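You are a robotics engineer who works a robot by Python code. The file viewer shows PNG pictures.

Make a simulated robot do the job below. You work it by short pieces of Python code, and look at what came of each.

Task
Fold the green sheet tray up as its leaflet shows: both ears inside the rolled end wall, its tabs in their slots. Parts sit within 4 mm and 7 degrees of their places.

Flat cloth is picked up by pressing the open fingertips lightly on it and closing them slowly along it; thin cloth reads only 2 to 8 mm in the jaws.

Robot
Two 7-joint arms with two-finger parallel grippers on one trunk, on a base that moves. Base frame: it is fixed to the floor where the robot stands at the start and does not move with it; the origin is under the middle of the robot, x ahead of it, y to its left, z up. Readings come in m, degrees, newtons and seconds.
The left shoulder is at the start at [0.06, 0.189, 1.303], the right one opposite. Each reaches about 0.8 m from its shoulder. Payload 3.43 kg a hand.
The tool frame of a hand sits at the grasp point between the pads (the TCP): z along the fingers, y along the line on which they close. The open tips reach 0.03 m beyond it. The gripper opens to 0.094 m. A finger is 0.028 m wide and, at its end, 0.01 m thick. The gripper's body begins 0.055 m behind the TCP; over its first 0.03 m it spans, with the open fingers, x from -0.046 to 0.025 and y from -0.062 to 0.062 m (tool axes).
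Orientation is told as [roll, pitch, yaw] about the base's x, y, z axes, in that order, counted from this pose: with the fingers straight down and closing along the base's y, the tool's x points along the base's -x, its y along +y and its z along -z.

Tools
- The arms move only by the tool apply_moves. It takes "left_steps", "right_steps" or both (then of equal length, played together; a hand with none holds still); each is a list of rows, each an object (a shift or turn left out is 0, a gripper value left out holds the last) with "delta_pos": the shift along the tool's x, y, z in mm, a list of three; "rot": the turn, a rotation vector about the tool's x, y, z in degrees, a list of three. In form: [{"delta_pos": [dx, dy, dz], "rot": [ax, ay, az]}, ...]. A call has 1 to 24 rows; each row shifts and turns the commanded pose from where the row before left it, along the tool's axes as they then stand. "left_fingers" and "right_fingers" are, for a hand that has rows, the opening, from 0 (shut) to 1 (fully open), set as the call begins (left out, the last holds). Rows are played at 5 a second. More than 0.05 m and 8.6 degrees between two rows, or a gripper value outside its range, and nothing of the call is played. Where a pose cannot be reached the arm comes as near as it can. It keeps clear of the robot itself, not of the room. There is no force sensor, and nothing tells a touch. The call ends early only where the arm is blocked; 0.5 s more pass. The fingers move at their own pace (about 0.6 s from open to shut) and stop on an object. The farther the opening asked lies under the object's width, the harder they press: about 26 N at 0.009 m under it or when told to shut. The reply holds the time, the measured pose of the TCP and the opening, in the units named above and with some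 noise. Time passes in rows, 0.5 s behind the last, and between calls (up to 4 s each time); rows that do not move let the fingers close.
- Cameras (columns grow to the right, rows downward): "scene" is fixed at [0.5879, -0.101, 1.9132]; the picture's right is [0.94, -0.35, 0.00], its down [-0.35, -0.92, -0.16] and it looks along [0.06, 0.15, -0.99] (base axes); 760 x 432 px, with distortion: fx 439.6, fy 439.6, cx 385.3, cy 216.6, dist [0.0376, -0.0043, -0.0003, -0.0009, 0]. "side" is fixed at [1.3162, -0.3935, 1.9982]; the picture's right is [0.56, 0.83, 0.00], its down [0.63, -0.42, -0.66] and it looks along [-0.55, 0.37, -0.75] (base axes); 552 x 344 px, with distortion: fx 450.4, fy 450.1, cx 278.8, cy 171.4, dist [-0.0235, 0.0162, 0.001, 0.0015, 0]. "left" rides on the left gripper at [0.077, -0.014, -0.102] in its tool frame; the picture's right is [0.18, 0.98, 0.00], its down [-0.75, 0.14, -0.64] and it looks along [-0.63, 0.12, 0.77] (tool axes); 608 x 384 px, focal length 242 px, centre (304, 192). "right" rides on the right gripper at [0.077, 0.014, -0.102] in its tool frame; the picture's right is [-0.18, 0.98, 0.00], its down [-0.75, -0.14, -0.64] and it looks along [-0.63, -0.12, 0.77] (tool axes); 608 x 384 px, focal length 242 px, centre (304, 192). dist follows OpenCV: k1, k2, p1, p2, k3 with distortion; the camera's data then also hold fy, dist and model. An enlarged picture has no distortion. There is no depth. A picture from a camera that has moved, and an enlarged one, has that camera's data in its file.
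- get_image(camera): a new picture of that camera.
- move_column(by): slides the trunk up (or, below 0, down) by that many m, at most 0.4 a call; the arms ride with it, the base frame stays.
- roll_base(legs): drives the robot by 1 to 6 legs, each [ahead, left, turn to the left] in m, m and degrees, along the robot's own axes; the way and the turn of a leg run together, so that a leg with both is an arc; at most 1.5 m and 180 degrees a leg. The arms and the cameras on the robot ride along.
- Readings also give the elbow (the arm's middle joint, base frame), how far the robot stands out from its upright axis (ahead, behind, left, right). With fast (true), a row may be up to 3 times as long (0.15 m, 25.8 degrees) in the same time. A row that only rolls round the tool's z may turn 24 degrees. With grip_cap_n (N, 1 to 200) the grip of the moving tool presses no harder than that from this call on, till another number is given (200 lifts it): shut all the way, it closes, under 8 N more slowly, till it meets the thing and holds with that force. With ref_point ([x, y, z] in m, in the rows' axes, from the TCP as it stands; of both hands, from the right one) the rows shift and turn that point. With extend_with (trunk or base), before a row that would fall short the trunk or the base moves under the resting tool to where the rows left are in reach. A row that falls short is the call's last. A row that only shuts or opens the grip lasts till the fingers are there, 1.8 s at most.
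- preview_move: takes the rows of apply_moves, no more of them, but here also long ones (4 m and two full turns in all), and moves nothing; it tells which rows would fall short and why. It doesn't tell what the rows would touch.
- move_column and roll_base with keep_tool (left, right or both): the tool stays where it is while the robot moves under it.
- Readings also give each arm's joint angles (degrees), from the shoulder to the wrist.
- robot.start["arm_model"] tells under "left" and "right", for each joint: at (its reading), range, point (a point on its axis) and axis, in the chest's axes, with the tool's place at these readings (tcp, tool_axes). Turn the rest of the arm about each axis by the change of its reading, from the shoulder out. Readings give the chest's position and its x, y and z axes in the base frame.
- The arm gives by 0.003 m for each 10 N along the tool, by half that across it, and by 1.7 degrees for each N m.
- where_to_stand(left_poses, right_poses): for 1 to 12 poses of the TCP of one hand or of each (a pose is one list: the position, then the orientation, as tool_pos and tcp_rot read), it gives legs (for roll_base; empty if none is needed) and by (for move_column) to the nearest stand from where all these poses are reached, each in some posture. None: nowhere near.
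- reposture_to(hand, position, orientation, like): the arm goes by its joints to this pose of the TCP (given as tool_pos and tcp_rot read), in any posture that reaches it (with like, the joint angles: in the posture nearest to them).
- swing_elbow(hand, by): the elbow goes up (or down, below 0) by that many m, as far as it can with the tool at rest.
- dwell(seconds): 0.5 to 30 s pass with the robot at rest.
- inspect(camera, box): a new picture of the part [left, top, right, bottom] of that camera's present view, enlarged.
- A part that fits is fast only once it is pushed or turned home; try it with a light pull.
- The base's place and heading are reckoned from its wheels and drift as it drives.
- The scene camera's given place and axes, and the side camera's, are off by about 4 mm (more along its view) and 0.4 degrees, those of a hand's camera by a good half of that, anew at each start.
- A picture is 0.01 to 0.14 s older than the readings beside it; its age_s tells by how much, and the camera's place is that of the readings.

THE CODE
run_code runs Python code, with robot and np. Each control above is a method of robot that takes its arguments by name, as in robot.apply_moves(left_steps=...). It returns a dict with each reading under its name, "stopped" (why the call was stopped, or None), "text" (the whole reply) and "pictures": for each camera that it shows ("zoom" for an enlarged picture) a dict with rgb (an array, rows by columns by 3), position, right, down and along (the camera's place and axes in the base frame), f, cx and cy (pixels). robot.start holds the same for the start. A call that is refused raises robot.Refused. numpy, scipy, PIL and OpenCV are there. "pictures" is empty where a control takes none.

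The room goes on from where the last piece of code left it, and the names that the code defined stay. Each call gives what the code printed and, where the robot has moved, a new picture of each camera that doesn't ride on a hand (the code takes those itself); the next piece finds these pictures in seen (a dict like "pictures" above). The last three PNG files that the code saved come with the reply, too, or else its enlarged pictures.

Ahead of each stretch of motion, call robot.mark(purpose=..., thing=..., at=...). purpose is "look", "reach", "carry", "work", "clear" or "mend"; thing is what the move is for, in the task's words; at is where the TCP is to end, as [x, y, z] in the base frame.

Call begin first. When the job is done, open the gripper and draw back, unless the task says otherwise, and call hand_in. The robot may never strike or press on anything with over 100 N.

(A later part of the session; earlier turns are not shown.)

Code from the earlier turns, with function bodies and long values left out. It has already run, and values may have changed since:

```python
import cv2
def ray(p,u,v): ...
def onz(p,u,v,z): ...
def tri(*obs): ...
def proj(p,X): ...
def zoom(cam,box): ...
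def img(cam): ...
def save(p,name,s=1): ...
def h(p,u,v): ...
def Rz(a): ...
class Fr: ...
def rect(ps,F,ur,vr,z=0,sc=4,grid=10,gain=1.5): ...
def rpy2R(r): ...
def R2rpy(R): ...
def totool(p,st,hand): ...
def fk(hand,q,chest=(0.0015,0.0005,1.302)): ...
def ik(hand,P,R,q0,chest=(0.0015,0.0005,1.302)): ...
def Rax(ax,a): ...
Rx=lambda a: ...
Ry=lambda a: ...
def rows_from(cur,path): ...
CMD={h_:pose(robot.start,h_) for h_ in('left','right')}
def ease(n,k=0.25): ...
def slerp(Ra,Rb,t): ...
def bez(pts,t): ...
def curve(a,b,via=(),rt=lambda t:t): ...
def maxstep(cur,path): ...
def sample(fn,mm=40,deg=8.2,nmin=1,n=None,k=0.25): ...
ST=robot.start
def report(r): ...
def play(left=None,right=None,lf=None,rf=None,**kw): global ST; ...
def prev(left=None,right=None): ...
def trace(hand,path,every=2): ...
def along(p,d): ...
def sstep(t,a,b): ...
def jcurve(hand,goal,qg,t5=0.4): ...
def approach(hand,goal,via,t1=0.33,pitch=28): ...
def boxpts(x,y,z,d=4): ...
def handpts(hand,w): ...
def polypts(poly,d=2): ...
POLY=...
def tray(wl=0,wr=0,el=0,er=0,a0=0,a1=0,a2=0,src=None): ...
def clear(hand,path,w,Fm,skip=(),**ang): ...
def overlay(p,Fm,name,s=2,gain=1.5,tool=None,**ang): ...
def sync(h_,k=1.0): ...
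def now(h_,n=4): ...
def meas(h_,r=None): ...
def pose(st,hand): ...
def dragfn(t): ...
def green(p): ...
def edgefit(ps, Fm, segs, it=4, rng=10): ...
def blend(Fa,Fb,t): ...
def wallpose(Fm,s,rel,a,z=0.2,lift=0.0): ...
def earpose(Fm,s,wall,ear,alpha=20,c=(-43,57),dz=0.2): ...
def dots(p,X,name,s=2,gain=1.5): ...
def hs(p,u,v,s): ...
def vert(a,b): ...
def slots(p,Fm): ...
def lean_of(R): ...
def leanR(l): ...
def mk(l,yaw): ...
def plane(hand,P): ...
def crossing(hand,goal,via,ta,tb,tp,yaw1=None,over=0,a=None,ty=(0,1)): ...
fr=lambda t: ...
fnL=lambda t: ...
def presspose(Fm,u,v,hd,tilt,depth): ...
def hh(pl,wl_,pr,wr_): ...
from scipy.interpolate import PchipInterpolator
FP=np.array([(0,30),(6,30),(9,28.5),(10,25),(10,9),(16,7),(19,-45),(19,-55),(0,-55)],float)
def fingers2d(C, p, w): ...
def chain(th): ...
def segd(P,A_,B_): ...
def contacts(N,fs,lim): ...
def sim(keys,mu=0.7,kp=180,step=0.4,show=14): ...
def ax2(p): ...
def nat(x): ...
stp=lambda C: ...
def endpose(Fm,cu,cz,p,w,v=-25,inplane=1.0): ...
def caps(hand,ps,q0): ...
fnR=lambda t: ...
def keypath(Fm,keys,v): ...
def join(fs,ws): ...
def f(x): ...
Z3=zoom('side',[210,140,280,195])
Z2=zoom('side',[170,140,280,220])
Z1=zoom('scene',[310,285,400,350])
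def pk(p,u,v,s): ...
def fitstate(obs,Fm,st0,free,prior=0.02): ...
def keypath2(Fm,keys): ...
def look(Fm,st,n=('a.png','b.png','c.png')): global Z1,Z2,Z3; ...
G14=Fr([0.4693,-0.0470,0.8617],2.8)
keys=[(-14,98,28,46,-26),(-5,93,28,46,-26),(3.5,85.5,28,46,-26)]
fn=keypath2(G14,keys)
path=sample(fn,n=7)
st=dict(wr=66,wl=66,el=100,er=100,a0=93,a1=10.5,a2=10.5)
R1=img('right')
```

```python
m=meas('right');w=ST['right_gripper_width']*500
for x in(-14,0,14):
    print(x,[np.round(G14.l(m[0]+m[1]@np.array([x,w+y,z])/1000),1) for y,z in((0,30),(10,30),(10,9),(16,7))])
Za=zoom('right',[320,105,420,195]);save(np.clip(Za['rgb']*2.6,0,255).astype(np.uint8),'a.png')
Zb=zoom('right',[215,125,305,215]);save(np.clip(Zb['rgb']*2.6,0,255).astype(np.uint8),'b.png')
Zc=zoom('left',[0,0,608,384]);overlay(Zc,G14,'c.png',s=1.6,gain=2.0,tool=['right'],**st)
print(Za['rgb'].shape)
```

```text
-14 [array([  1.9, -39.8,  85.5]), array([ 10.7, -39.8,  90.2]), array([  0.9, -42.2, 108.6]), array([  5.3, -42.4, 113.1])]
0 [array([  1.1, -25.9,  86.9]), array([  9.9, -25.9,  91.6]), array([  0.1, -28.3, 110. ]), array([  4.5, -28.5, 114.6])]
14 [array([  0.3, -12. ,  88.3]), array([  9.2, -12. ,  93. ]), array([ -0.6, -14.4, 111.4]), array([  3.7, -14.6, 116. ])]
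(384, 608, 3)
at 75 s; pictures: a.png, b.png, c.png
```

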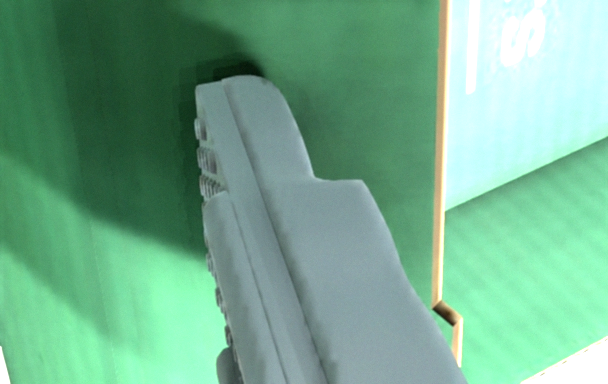

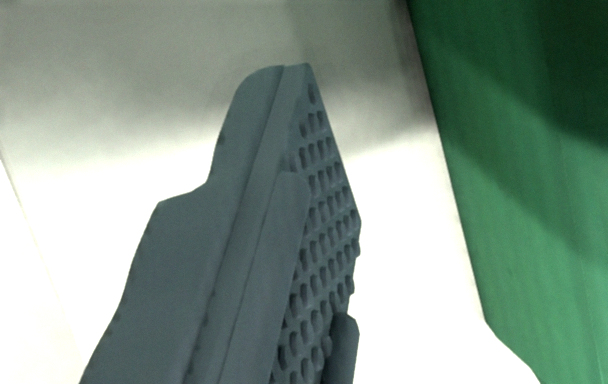

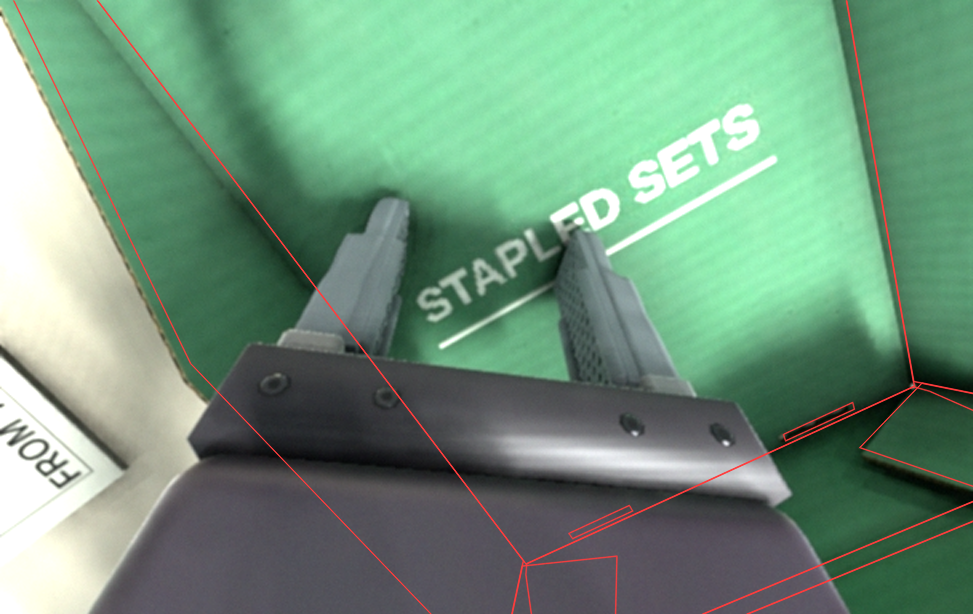

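```python
p1=sample(keypath2(G14,[(3.5,85.5,28,46,-26),(-8,91,28,46,-25.5),(-20,97,28,46,-25)]),n=4)
p2=sample(keypath2(G14,[(-14,98,28,64,-25),(-17,104,28,64,-25),(-15.5,109.5,28,64,-25)]),n=5)
prev(right=p1+p2)
robot.mark(purpose='mend',thing='end wall flap',at=list(map(float,p2[-1][0])))
play(right=p1);play(right=p2,rf=64)
st=dict(wr=66,wl=66,el=85,er=85,a0=76,a1=10.3,a2=10.3)
def look2(Fm,st):
    global Z1,Z2,Z3
    Z1=zoom('scene',[295,280,395,352]);Z2=zoom('side',[175,140,275,225]);Z3=zoom('right',[280,70,500,240])
    overlay(Z1,Fm,'a.png',s=1.6,gain=2.0,tool=['right'],**st);overlay(Z2,Fm,'b.png',s=2,gain=2.5,**st);overlay(Z3,Fm,'c.png',s=2,gain=2.0,**st)
    m=meas('right');print('tip',np.round(G14.l(m[0]+m[1]@np.array([0,ST['right_gripper_width']*500,30])/1000),1),'cmd',np.round(G14.l(CMD['right'][0]+CMD['right'][1]@np.array([0,ST['right_gripper_width']*500,30])/1000),1))
look2(G14,st)
```

```text
every row is in reach
left [0.6303 0.0095 0.897 ] [-0.2, 20.5, 143.7] err mm [ 2.4 -0.5  6.8] deg [-0.3 -0.5  0. ] w 0.062 q [-15.0, 92.2, 1.1, 41.9, 16.5, 26.4, 145.1]
right [ 0.4141 -0.0783  0.9755] [28.1, 5.9, -84.1] err mm [-1.7 -0.1 -0.2] deg [-0.3  0.1 -0.1] w 0.0464 q [-17.7, 17.9, 73.0, 82.4, 1.3, -21.9, 101.9]
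t 75.9 chest [0.0006, -0.0004, 1.3058] stopped None
left [0.6303 0.0096 0.897 ] [-0.2, 20.5, 143.7] err mm [ 2.4 -0.5  6.8] deg [-0.3 -0.5  0. ] w 0.062 q [-15.0, 92.2, 1.1, 41.9, 16.5, 26.4, 145.1]
right [ 0.4112 -0.0778  0.9841] [28.2, 6.3, -84.0] err mm [-1.1  0.6  0.2] deg [ 0.2 -0.1 -0.1] w 0.064 q [-17.7, 15.7, 73.0, 84.4, 0.3, -22.0, 103.0]
t 77.4 chest [0.0006, -0.0004, 1.3058] stopped None
tip [-17.3 -24.4 111.2] cmd [-16.2 -25.  111. ]
at 77 s; pictures: scene, side, a.png, b.png, c.png
```

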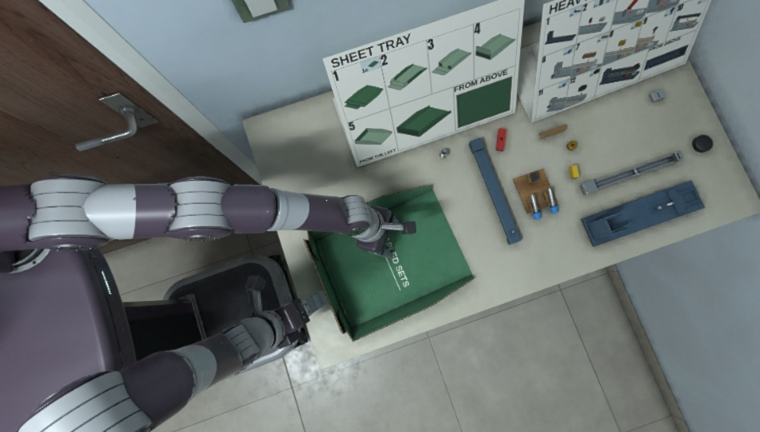

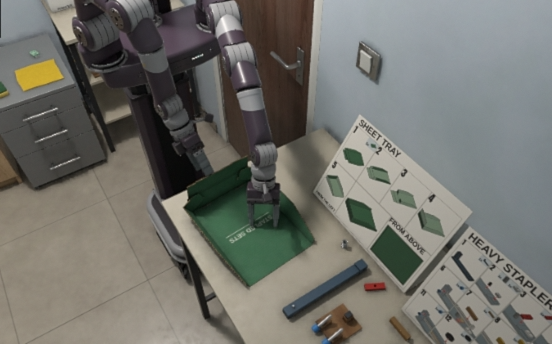

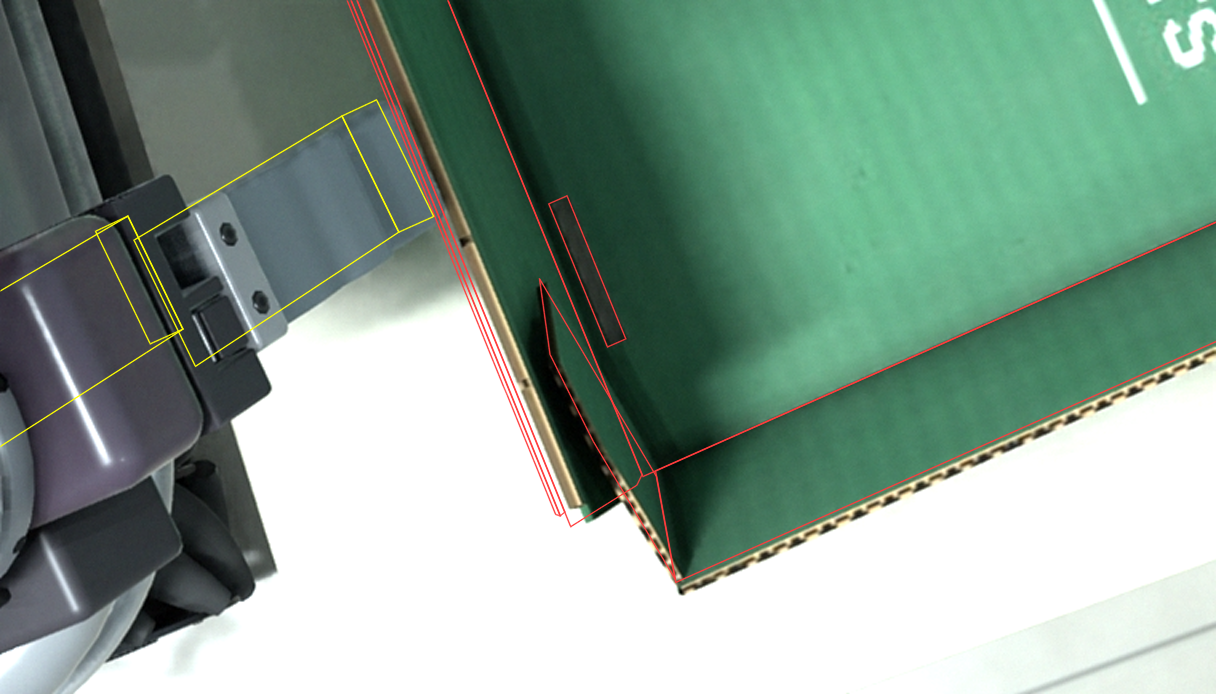

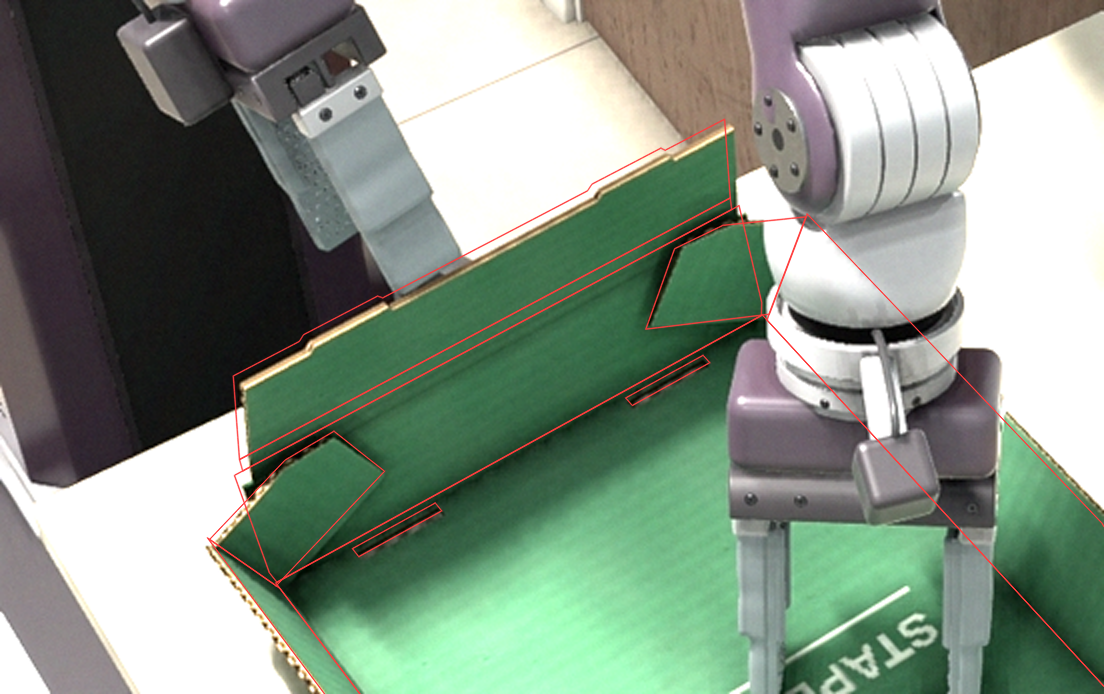

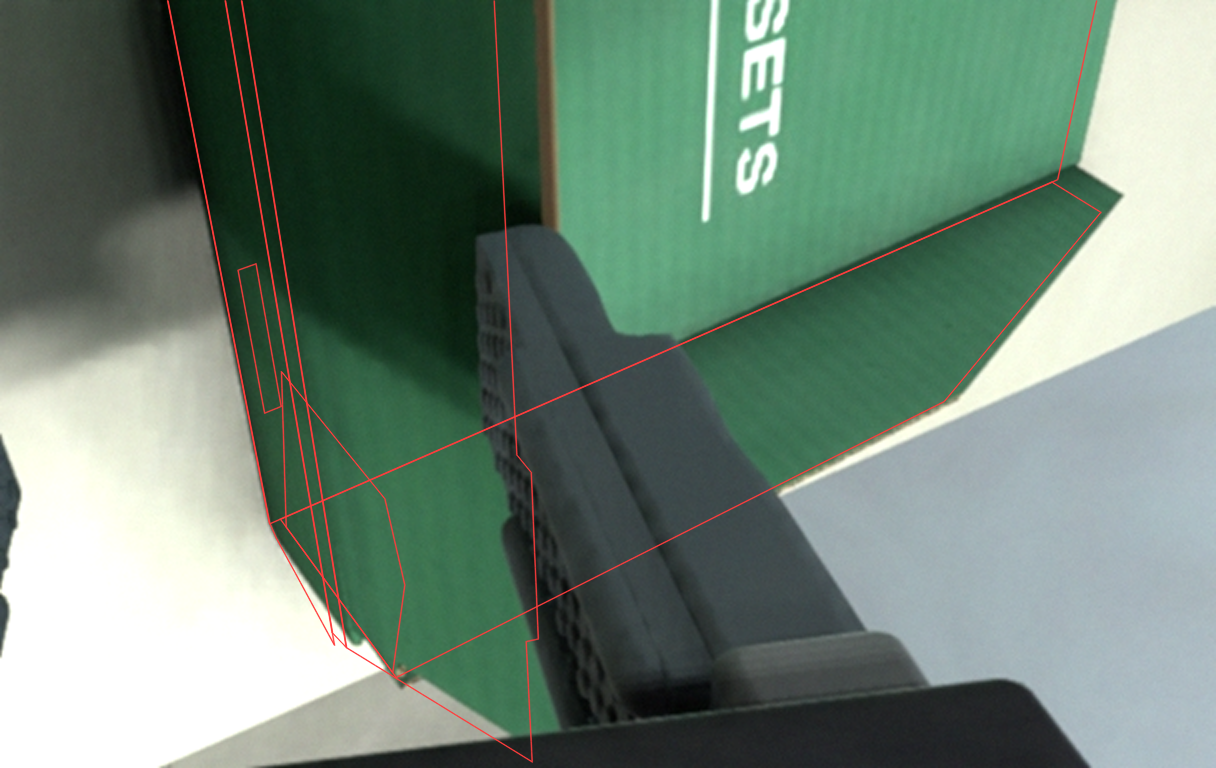

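```python
Za=zoom('scene',[300,285,345,315]);save(cv2.resize(np.clip(Za['rgb']*2.2,0,255).astype(np.uint8),None,fx=1.5,fy=1.5,interpolation=cv2.INTER_CUBIC),'a.png')
Zb=zoom('side',[195,162,235,188]);save(cv2.resize(np.clip(Zb['rgb']*2.4,0,255).astype(np.uint8),None,fx=2,fy=2,interpolation=cv2.INTER_CUBIC),'b.png')
Zc=zoom('right',[345,95,415,145]);save(cv2.resize(np.clip(Zc['rgb']*3.5,0,255).astype(np.uint8),None,fx=2,fy=2,interpolation=cv2.INTER_CUBIC),'c.png')
m=meas('right');w=ST['right_gripper_width']*500
for x in(-14,14):
    X=[m[0]+m[1]@np.array([x,w+y,z])/1000 for y,z in((0,30),(10,30),(10,9),(16,7))]
    print(x,np.round(G14.l(np.array(X)),1).tolist())
    print(' a',np.round((proj(Za,np.array(X))+.5)*1.5).tolist());print(' b',np.round((proj(Zb,np.array(X))+.5)*2).tolist());print(' c',np.round((proj(Zc,np.array(X))+.5)*2).tolist())
for a0 in(78,79):
    T=tray(src=POLY,a0=a0,a1=10.3,a2=10.3)['flap'];e=T[5].copy();X=G14.w(np.array([[e[0],v,e[2]] for v in(-44,-38,-10,0)]))
    print(a0,np.round(e,1),' a',np.round((proj(Za,X)+.5)*1.5).tolist(),' b',np.round((proj(Zb,X)+.5)*2).tolist(),' c',np.round((proj(Zc,X)+.5)*2).tolist())
print(G14.l(Zc['position']),G14.l(Za['position']),G14.l(Zb['position']))
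```

```text
-14 [[-16.5, -38.3, 109.7], [-7.7, -38.3, 114.4], [-17.5, -40.9, 132.8], [-13.1, -41.1, 137.4]]
 a [[589.0, 412.0], [667.0, 377.0], [555.0, 451.0], [593.0, 437.0]]
 b [[274.0, 327.0], [308.0, 347.0], [223.0, 197.0], [236.0, 194.0]]
 c [[240.0, 1086.0], [481.0, 1049.0], [602.0, 1357.0], [781.0, 1366.0]]
14 [[-18.0, -10.5, 112.8], [-9.2, -10.5, 117.5], [-19.0, -13.1, 135.8], [-14.7, -13.3, 140.4]]
 a [[461.0, 151.0], [539.0, 115.0], [424.0, 183.0], [461.0, 168.0]]
 b [[475.0, 191.0], [510.0, 210.0], [427.0, 60.0], [441.0, 57.0]]
 c [[202.0, 470.0], [474.0, 423.0], [611.0, 692.0], [817.0, 690.0]]
78 [ -3.8 -44.5 112.3]  a [[730.0, 415.0], [706.0, 357.0], [596.0, 87.0], [557.0, -8.0]]  b [[284.0, 403.0], [330.0, 379.0], [544.0, 267.0], [619.0, 228.0]]  c [[525.0, 1119.0], [520.0, 995.0], [496.0, 343.0], [486.0, 76.0]]
79 [ -1.8 -44.5 112.3]  a [[749.0, 407.0], [725.0, 349.0], [615.0, 79.0], [576.0, -17.0]]  b [[293.0, 414.0], [339.0, 389.0], [553.0, 277.0], [628.0, 238.0]]  c [[562.0, 1104.0], [558.0, 980.0], [537.0, 328.0], [529.0, 62.0]]
[-97.8082  37.0221 226.5   ] [ 115.8205  -59.7291 1051.5   ] [ 828.9625 -387.4572 1136.5   ]
at 77 s; pictures: a.png, b.png, c.png
```

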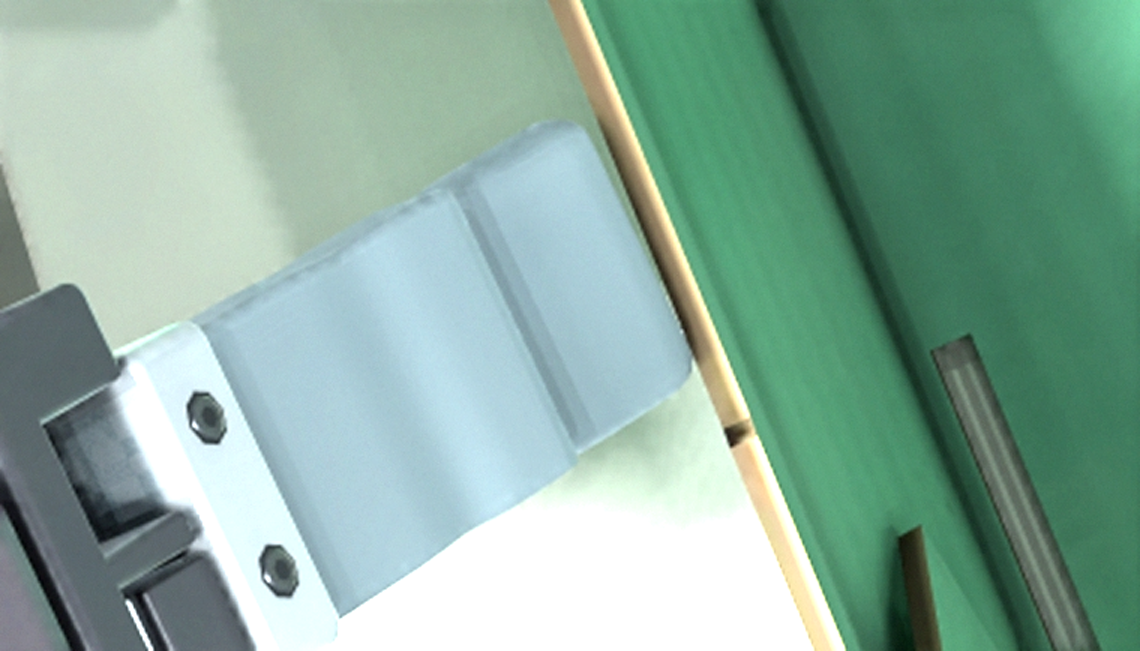

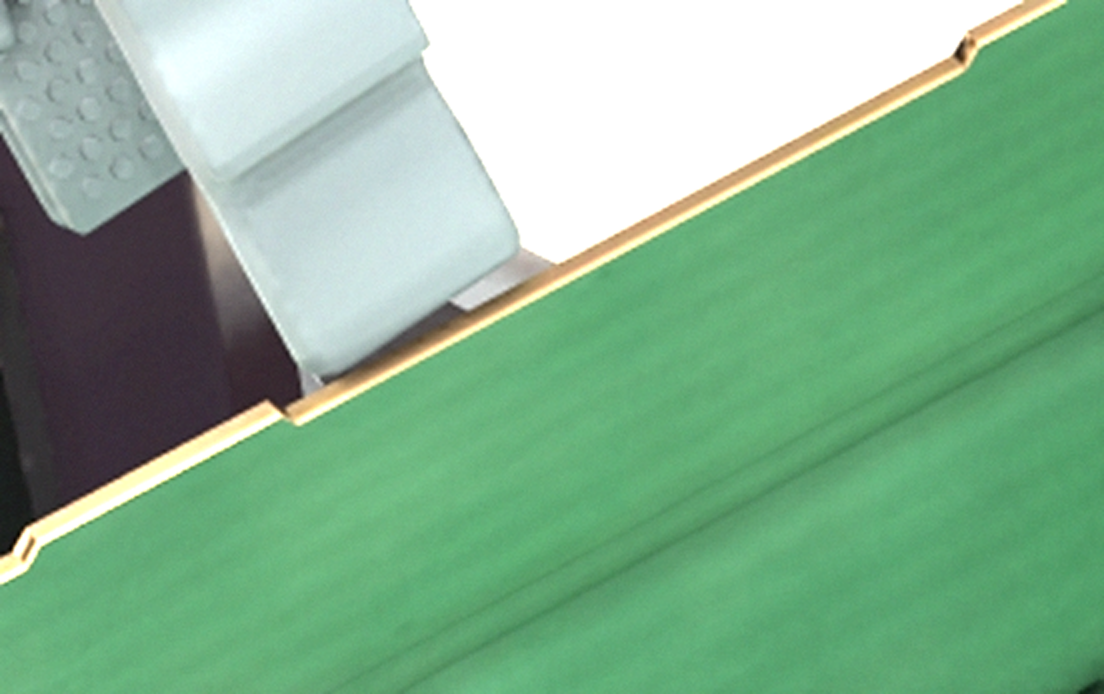

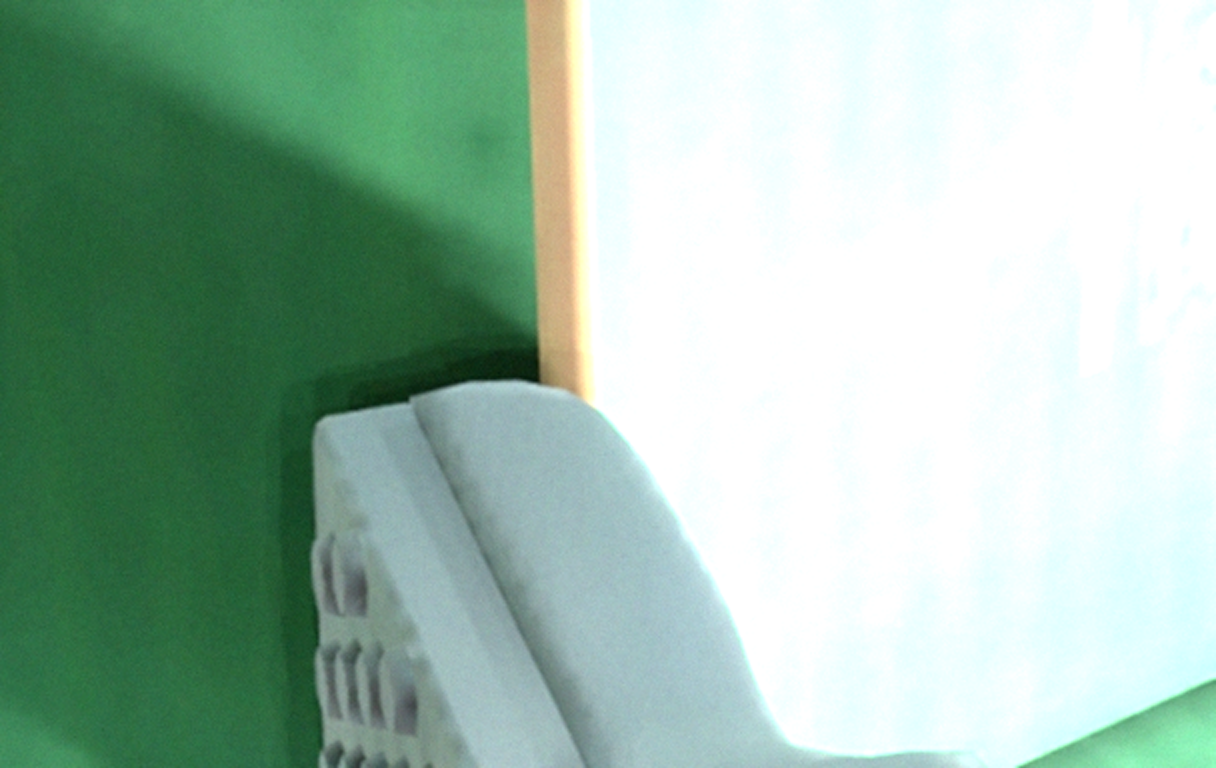

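```python
p1=[endpose(G14,-14.6,111.6,28,64,v=-25),endpose(G14,-12.2,112.5,28,64,v=-25)]
robot.mark(purpose='reach',thing='end wall flap',at=list(map(float,p1[-1][0])))
play(right=p1)
def close3(bs=[300,285,345,315],bd=[195,162,235,188],br=[335,90,425,150]):
    global Za,Zb,Zc
    Za=zoom('scene',bs);save(cv2.resize(np.clip(Za['rgb']*2.2,0,255).astype(np.uint8),None,fx=1.5,fy=1.5,interpolation=cv2.INTER_CUBIC),'a.png')
    Zb=zoom('side',bd);save(cv2.resize(np.clip(Zb['rgb']*2.4,0,255).astype(np.uint8),None,fx=2,fy=2,interpolation=cv2.INTER_CUBIC),'b.png')
    Zc=zoom('right',br);save(cv2.resize(np.clip(Zc['rgb']*3.0,0,255).astype(np.uint8),None,fx=1.6,fy=1.6,interpolation=cv2.INTER_CUBIC),'c.png')
    m=meas('right');print('tip',np.round(G14.l(m[0]+m[1]@np.array([0,ST['right_gripper_width']*500,30])/1000),1),'cmd',np.round(G14.l(CMD['right'][0]+CMD['right'][1]@np.array([0,ST['right_gripper_width']*500,30])/1000),1))
close3()
```

```text
left [0.6302 0.0096 0.897 ] [-0.2, 20.5, 143.7] err mm [ 2.3 -0.4  6.8] deg [-0.3 -0.5  0. ] w 0.062 q [-15.0, 92.2, 1.1, 41.9, 16.5, 26.4, 145.1]
right [ 0.4142 -0.0772  0.9873] [28.2, 6.3, -84.0] err mm [-1.5  1.1  0.4] deg [ 0.2 -0.2  0. ] w 0.064 q [-17.6, 15.4, 72.6, 84.4, 0.1, -21.4, 103.0]
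t 78.3 chest [0.0005, -0.0003, 1.3058] stopped None
tip [-14.3 -23.8 114.5] cmd [-12.9 -25.  114. ]
at 78 s; pictures: scene, side, a.png, b.png, c.png
```

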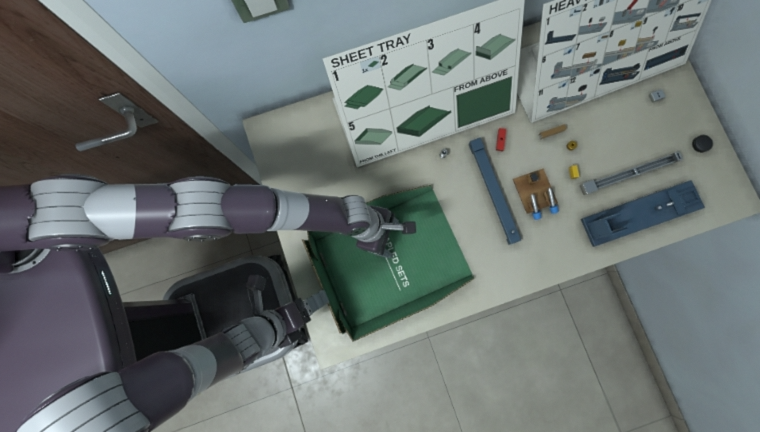

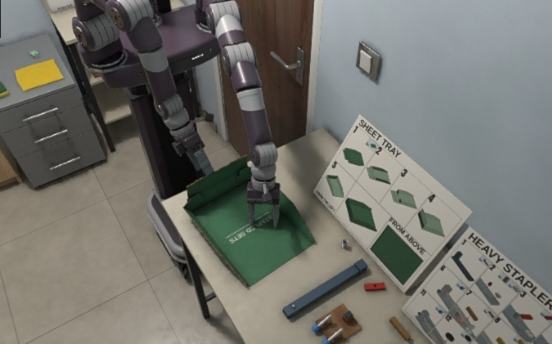

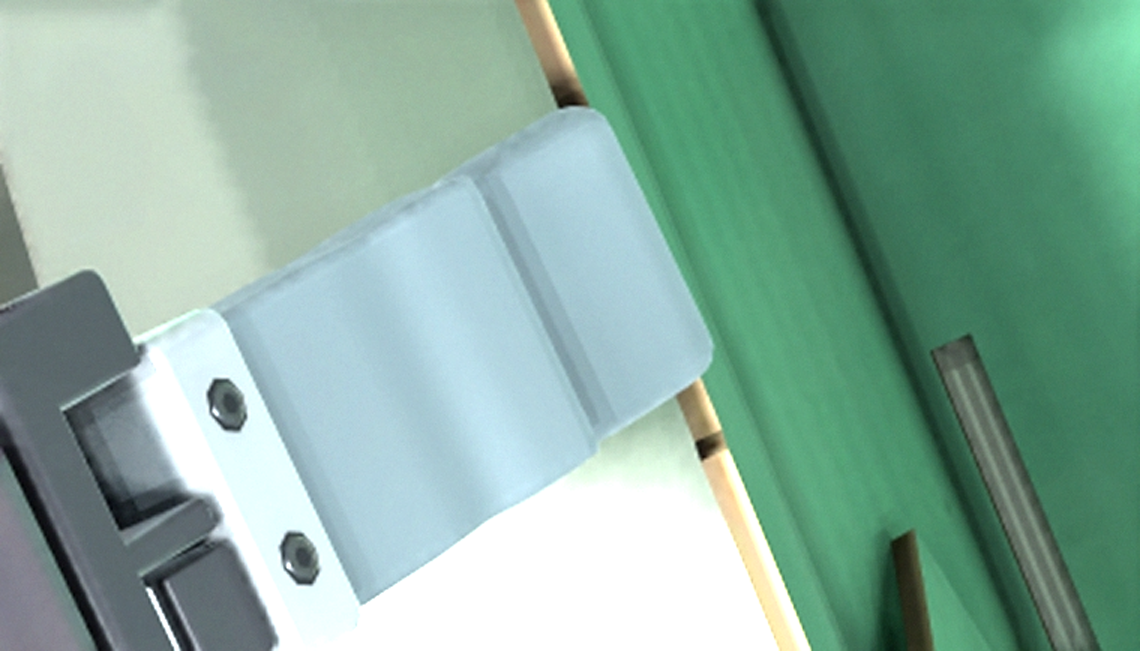

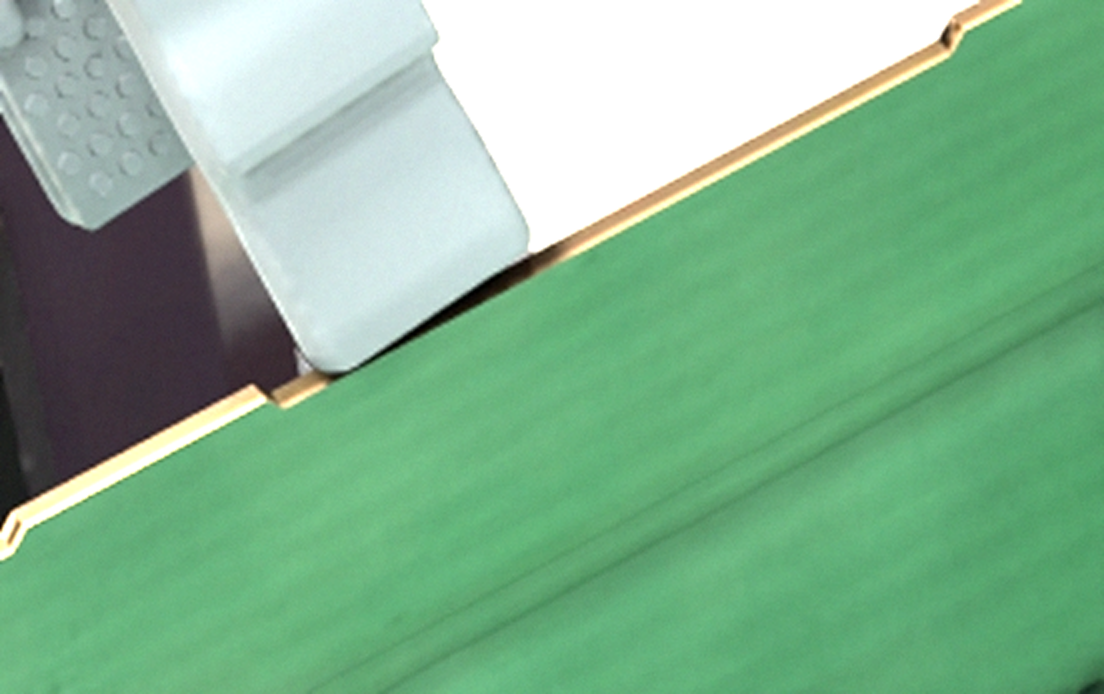

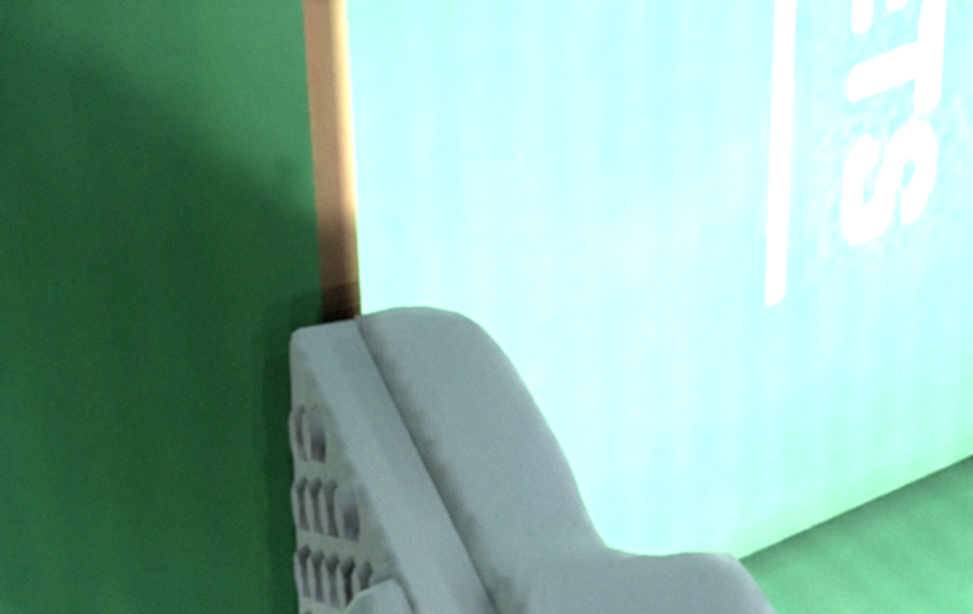

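```python
def edgept(a0,S):
    N=chain(np.radians([a0,S/2,S/2]));a=np.radians(a0+S)
    return N[3]+[0,-0.9]+1.5*np.array([-np.sin(a),-np.cos(a)])
Qt=np.array([-11,36.3,31.]);E0=edgept(76.6,20.6)
Q0=G14.l(CMD['right'][0]+CMD['right'][1]@Qt/1000);print(E0,Q0)
def pinpose(a0,S,p,Qt=Qt):
    E=edgept(a0,S)-E0;Q=Q0+[E[0],0,E[1]]
    R=endpose(G14,Q[0]-4,Q[2],p,64,v=-25)[1]
    return G14.w(Q)-R@Qt/1000,R
def pinpath(keys):
    keys=np.array(keys,float);s=np.r_[0,np.cumsum(np.linalg.norm(np.diff(keys,axis=0),axis=1))];ip=PchipInterpolator(s/s[-1],keys)
    return lambda t:pinpose(*ip(t))
for k in[(76.6,20.6),(72,40),(75,56),(79,80),(80,100)]: print(k,np.round(edgept(*k),1))
pa=sample(pinpath([(76.6,20.6,28),(72.5,40,24),(75,58,21)]),n=8)
pb=sample(pinpath([(75,58,21),(78.5,80,17),(80,101,13)]),n=8)
prev(right=pa+pb);trace('right',pa+pb,every=5)
print(hh(CMD['left'],62,pb[-1],64))
robot.mark(purpose='work',thing='end wall flap',at=list(map(float,pa[-1][0])))
play(right=pa)
look2(G14,dict(wr=66,wl=66,el=88,er=88,a0=79,a1=24,a2=24))
```

```text
[ -8.059  112.3496] [ -7.9934 -35.8011 113.9479]
(76.6, 20.6) [ -8.1 112.3]
(72, 40) [  1.5 108.1]
(75, 56) [ 20.7 100. ]
(79, 80) [41.5 79.7]
(80, 100) [47.5 60.2]
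every row is in reach
right 0 [-17.  40.  34. 111.   0. -33. 103.] 0.0 0.0 tcp [ 0.416 -0.078  0.987] wr [ 0.324 -0.107  1.168] el [ 0.311 -0.111  1.44 ]
right 5 [-17.  51.  15. 115.   0. -23. 103.] 0.0 0.0 tcp [ 0.438 -0.076  0.983] wr [ 0.362 -0.099  1.172] el [ 0.329 -0.109  1.442]
right 10 [-16.  54.  15. 105.   0. -12. 102.] 0.0 0.0 tcp [ 0.462 -0.074  0.969] wr [ 0.399 -0.092  1.163] el [ 0.336 -0.11   1.427]
right 15 [-16.  58.  15.  95.   0.  -2. 102.] 0.0 0.0 tcp [ 0.476 -0.073  0.945] wr [ 0.43  -0.086  1.145] el [ 0.345 -0.109  1.403]
51
left [0.63   0.0097 0.8971] [-0.2, 20.5, 143.7] err mm [ 2.2 -0.3  7. ] deg [-0.3 -0.6  0. ] w 0.062 q [-15.0, 92.2, 1.1, 41.9, 16.5, 26.4, 145.1]
right [ 0.4484 -0.0748  0.9826] [21.9, 4.6, -85.1] err mm [0.7 0.8 3.8] deg [ 0.1 -0.9  0.2] w 0.065 q [-16.5, 22.9, 65.0, 76.7, 1.3, -7.0, 101.2]
t 80.3 chest [0.0003, -0.0001, 1.3058] stopped None
tip [ 19.  -24.  105.3] cmd [ 18.1 -24.9 100.8]
at 80 s; pictures: scene, side, a.png, b.png, c.png
```

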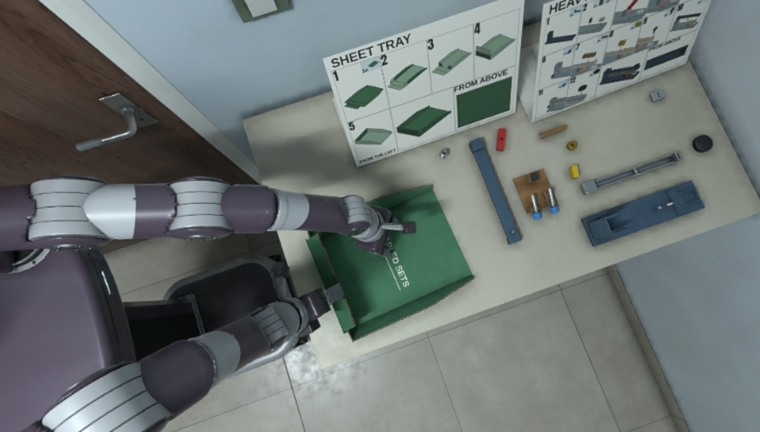

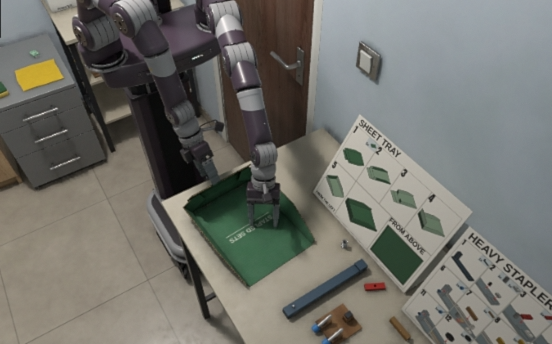

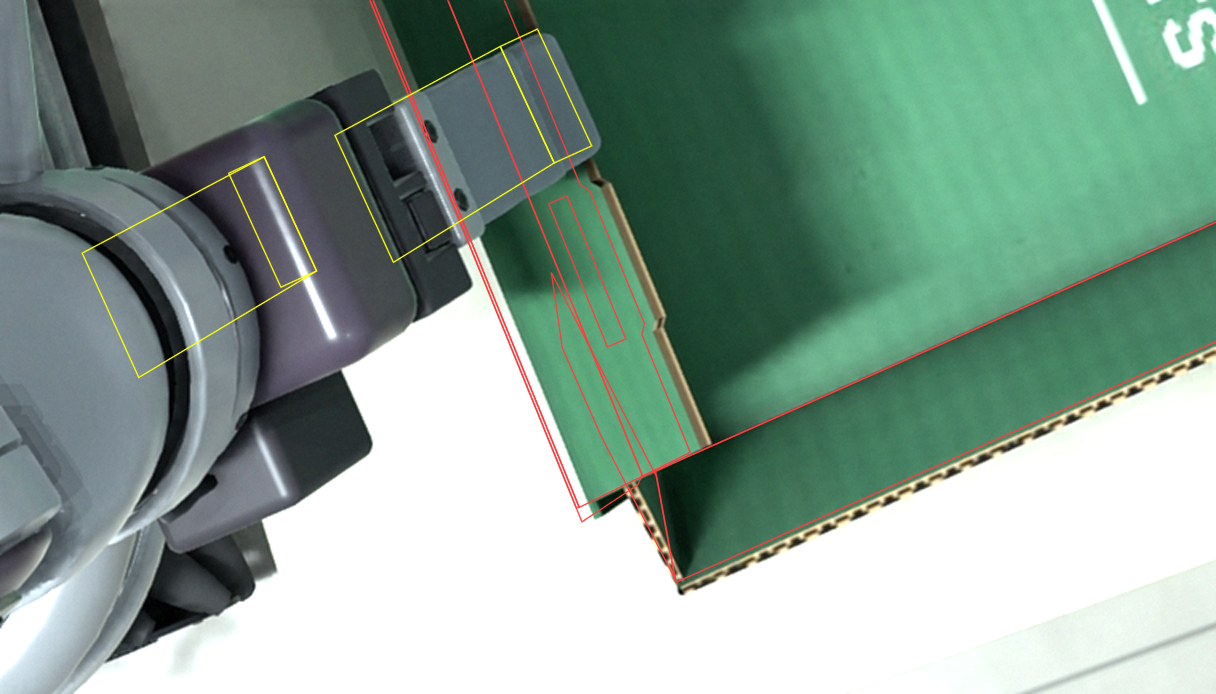

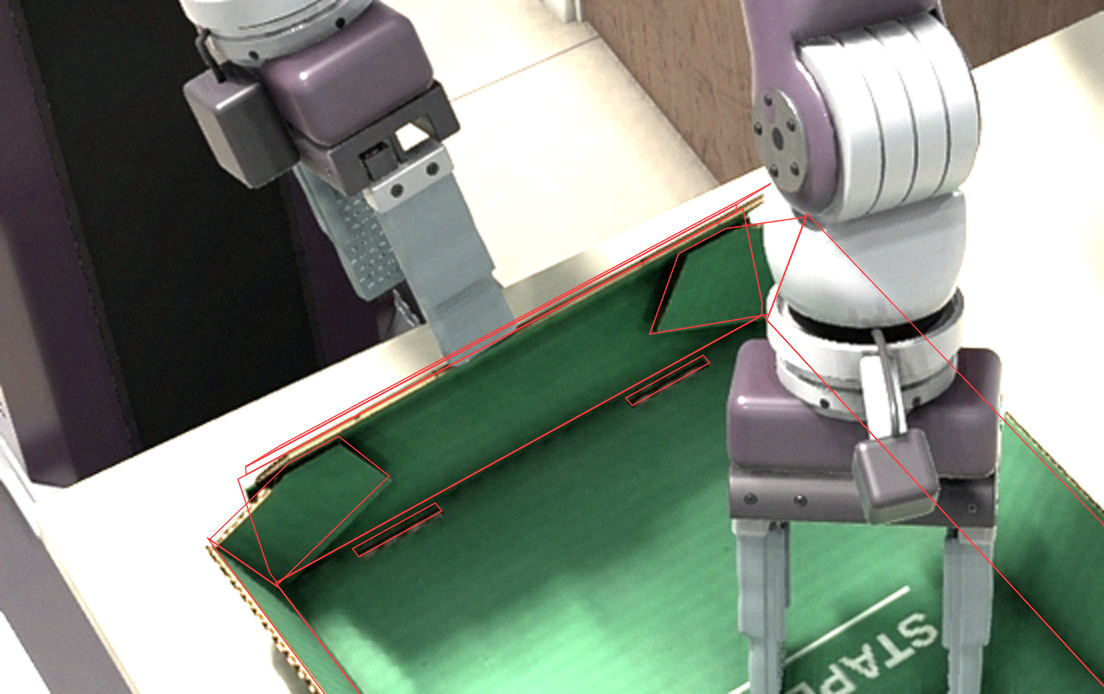

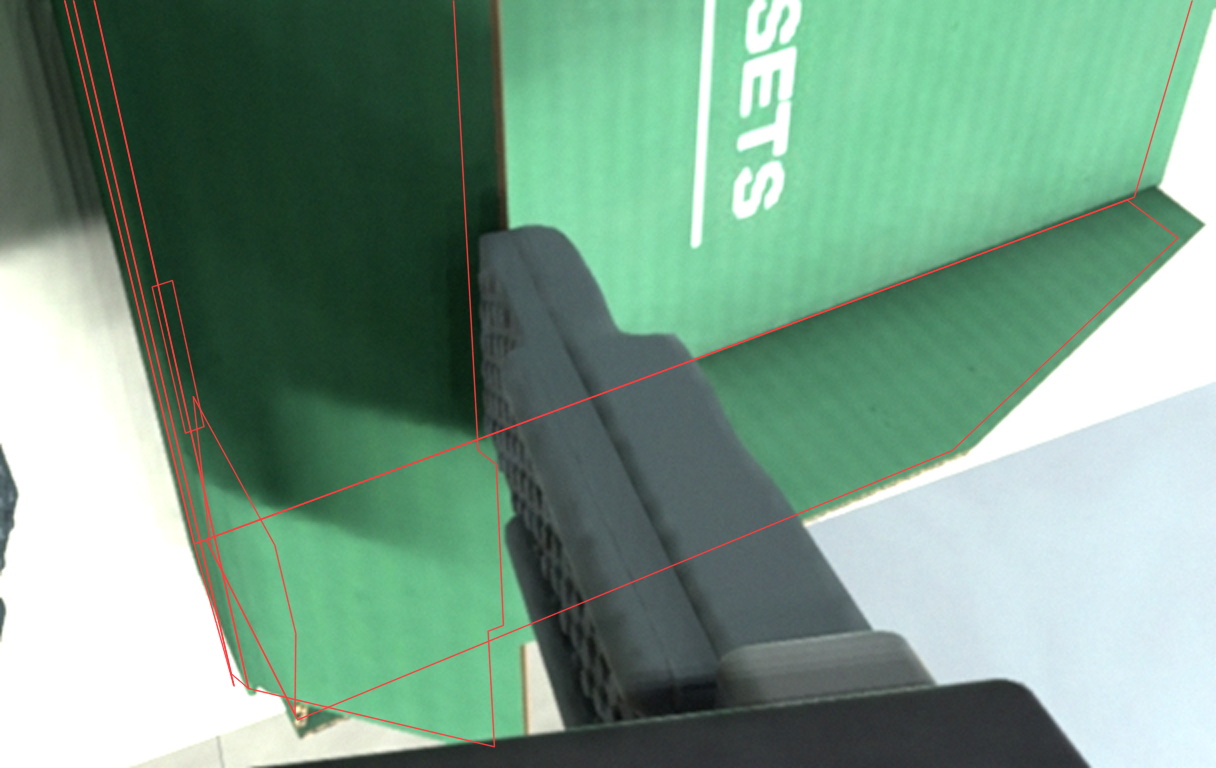

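```python
pb=sample(pinpath([(75,58,21),(77.5,80,17),(79.5,102,14)]),n=8)
robot.mark(purpose='work',thing='end wall flap',at=list(map(float,pb[-1][0])))
play(right=pb)
def look2(Fm,st,br=[190,60,470,240]):
    global Z1,Z2,Z3
    Z1=zoom('scene',[300,275,410,352]);Z2=zoom('side',[175,145,275,230]);Z3=zoom('right',br)
    overlay(Z1,Fm,'a.png',s=1.6,gain=2.0,tool=['right'],**st);overlay(Z2,Fm,'b.png',s=2,gain=2.5,**st);overlay(Z3,Fm,'c.png',s=2,gain=2.0,**st)
    m=meas('right');print('tip',np.round(G14.l(m[0]+m[1]@np.array([0,ST['right_gripper_width']*500,30])/1000),1),'cmd',np.round(G14.l(CMD['right'][0]+CMD['right'][1]@np.array([0,ST['right_gripper_width']*500,30])/1000),1))
look2(G14,dict(wr=76,wl=76,el=90,er=90,a0=82,a1=48,a2=48))
```

```text
left [0.6313 0.0093 0.8968] [-0.2, 20.5, 143.7] err mm [ 3.4 -0.7  6.6] deg [-0.2 -0.6 -0. ] w 0.062 q [-15.0, 91.6, 0.3, 43.8, 16.7, 25.9, 144.8]
right [ 0.4785 -0.0733  0.9503] [15.3, 2.8, -86.2] err mm [ 3.6 -0.1  6.5] deg [-0.  -1.2  0.2] w 0.0655 q [-15.8, 36.0, 56.7, 66.6, -4.1, 5.2, 106.4]
t 82.1 chest [0.0018, -0.0008, 1.3018] stopped None
tip [ 47.4 -25.   68.3] cmd [ 43.4 -24.9  61. ]
at 82 s; pictures: scene, side, a.png, b.png, c.png
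```

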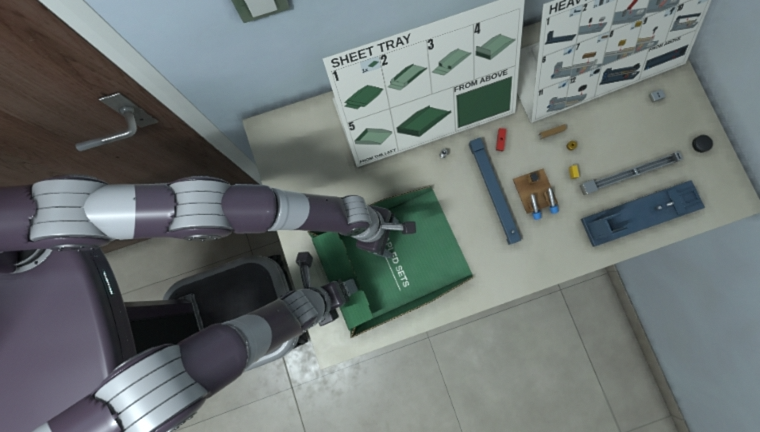

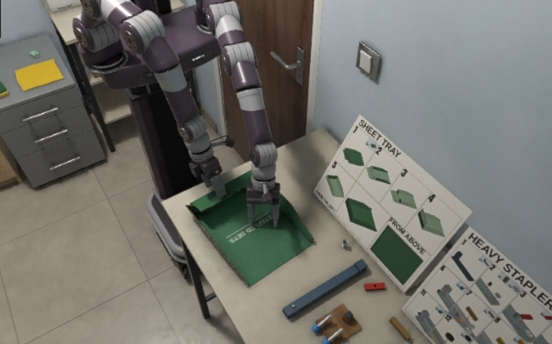

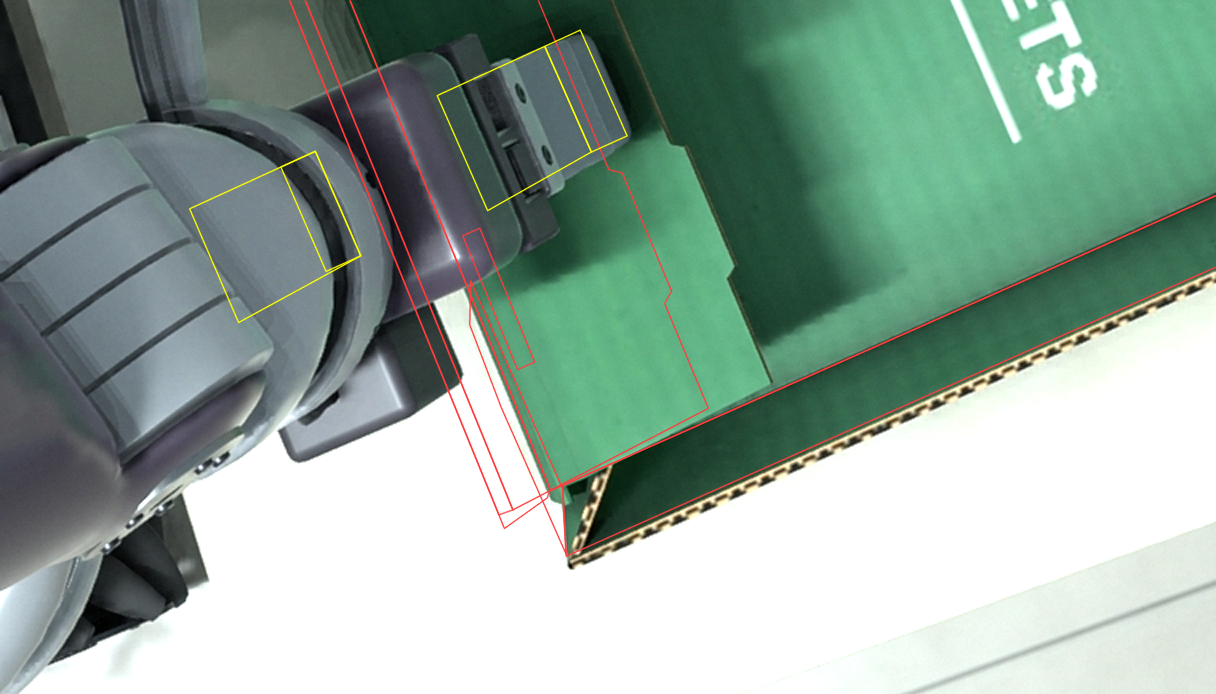

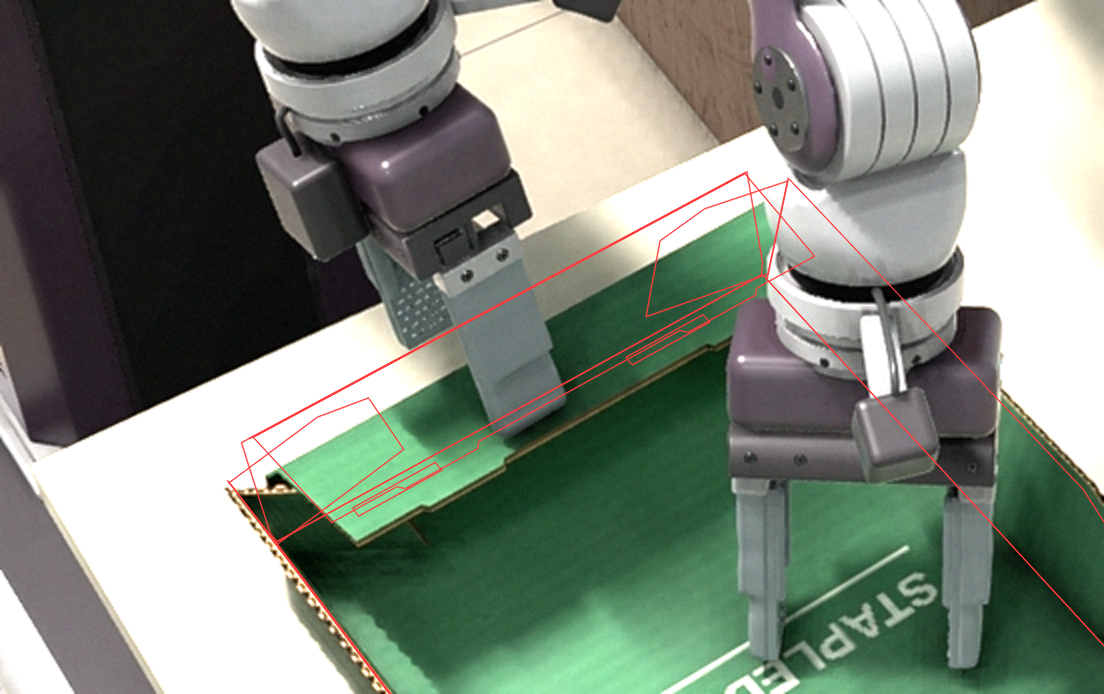

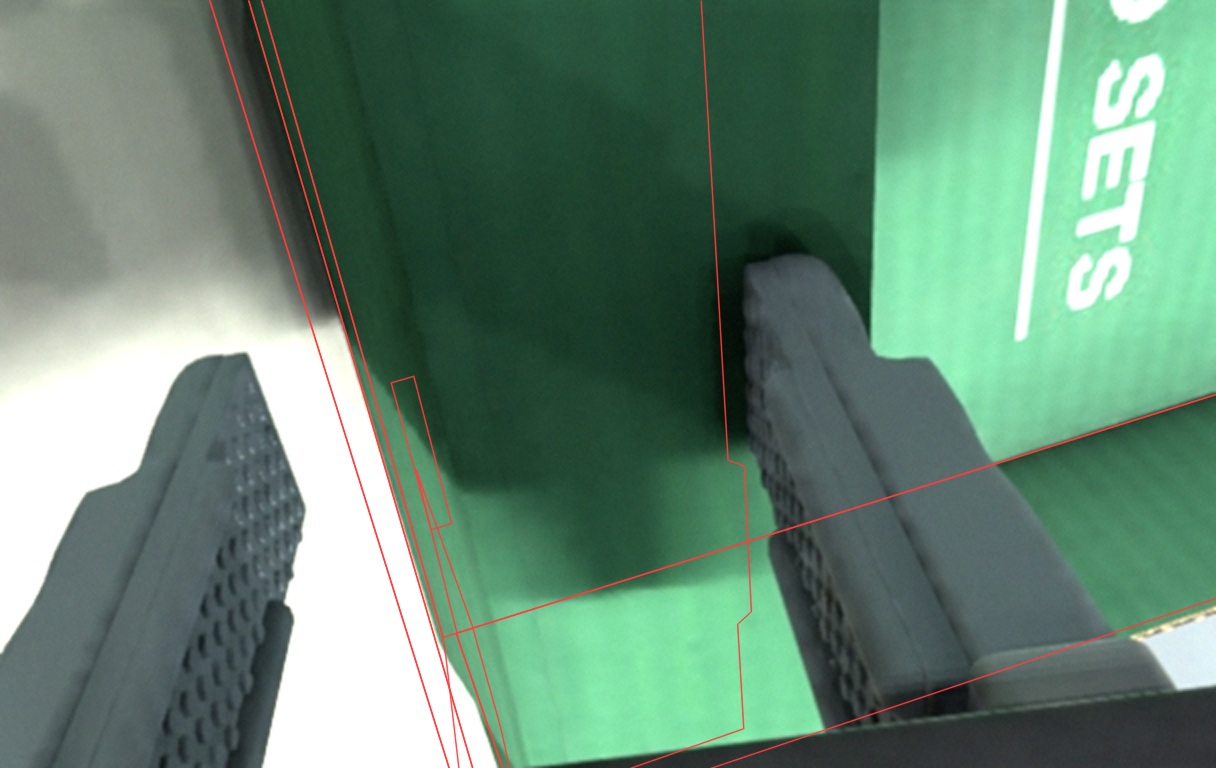

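```python
st=dict(wr=76,wl=76,el=130,er=133,a0=97,a1=37,a2=37)
Za=zoom('scene',[335,300,385,345]);overlay(Za,G14,'a.png',s=1.6,gain=2.2,**st)
Zb=zoom('left',[400,180,608,384]);overlay(Zb,None,'b.png',s=2,gain=3.0,**st)
Zc=zoom('scene',[300,215,370,270]);overlay(Zc,G14,'c.png',s=1.6,gain=2.5,**st)
```

```text
at 82 s; pictures: a.png, b.png, c.png
```

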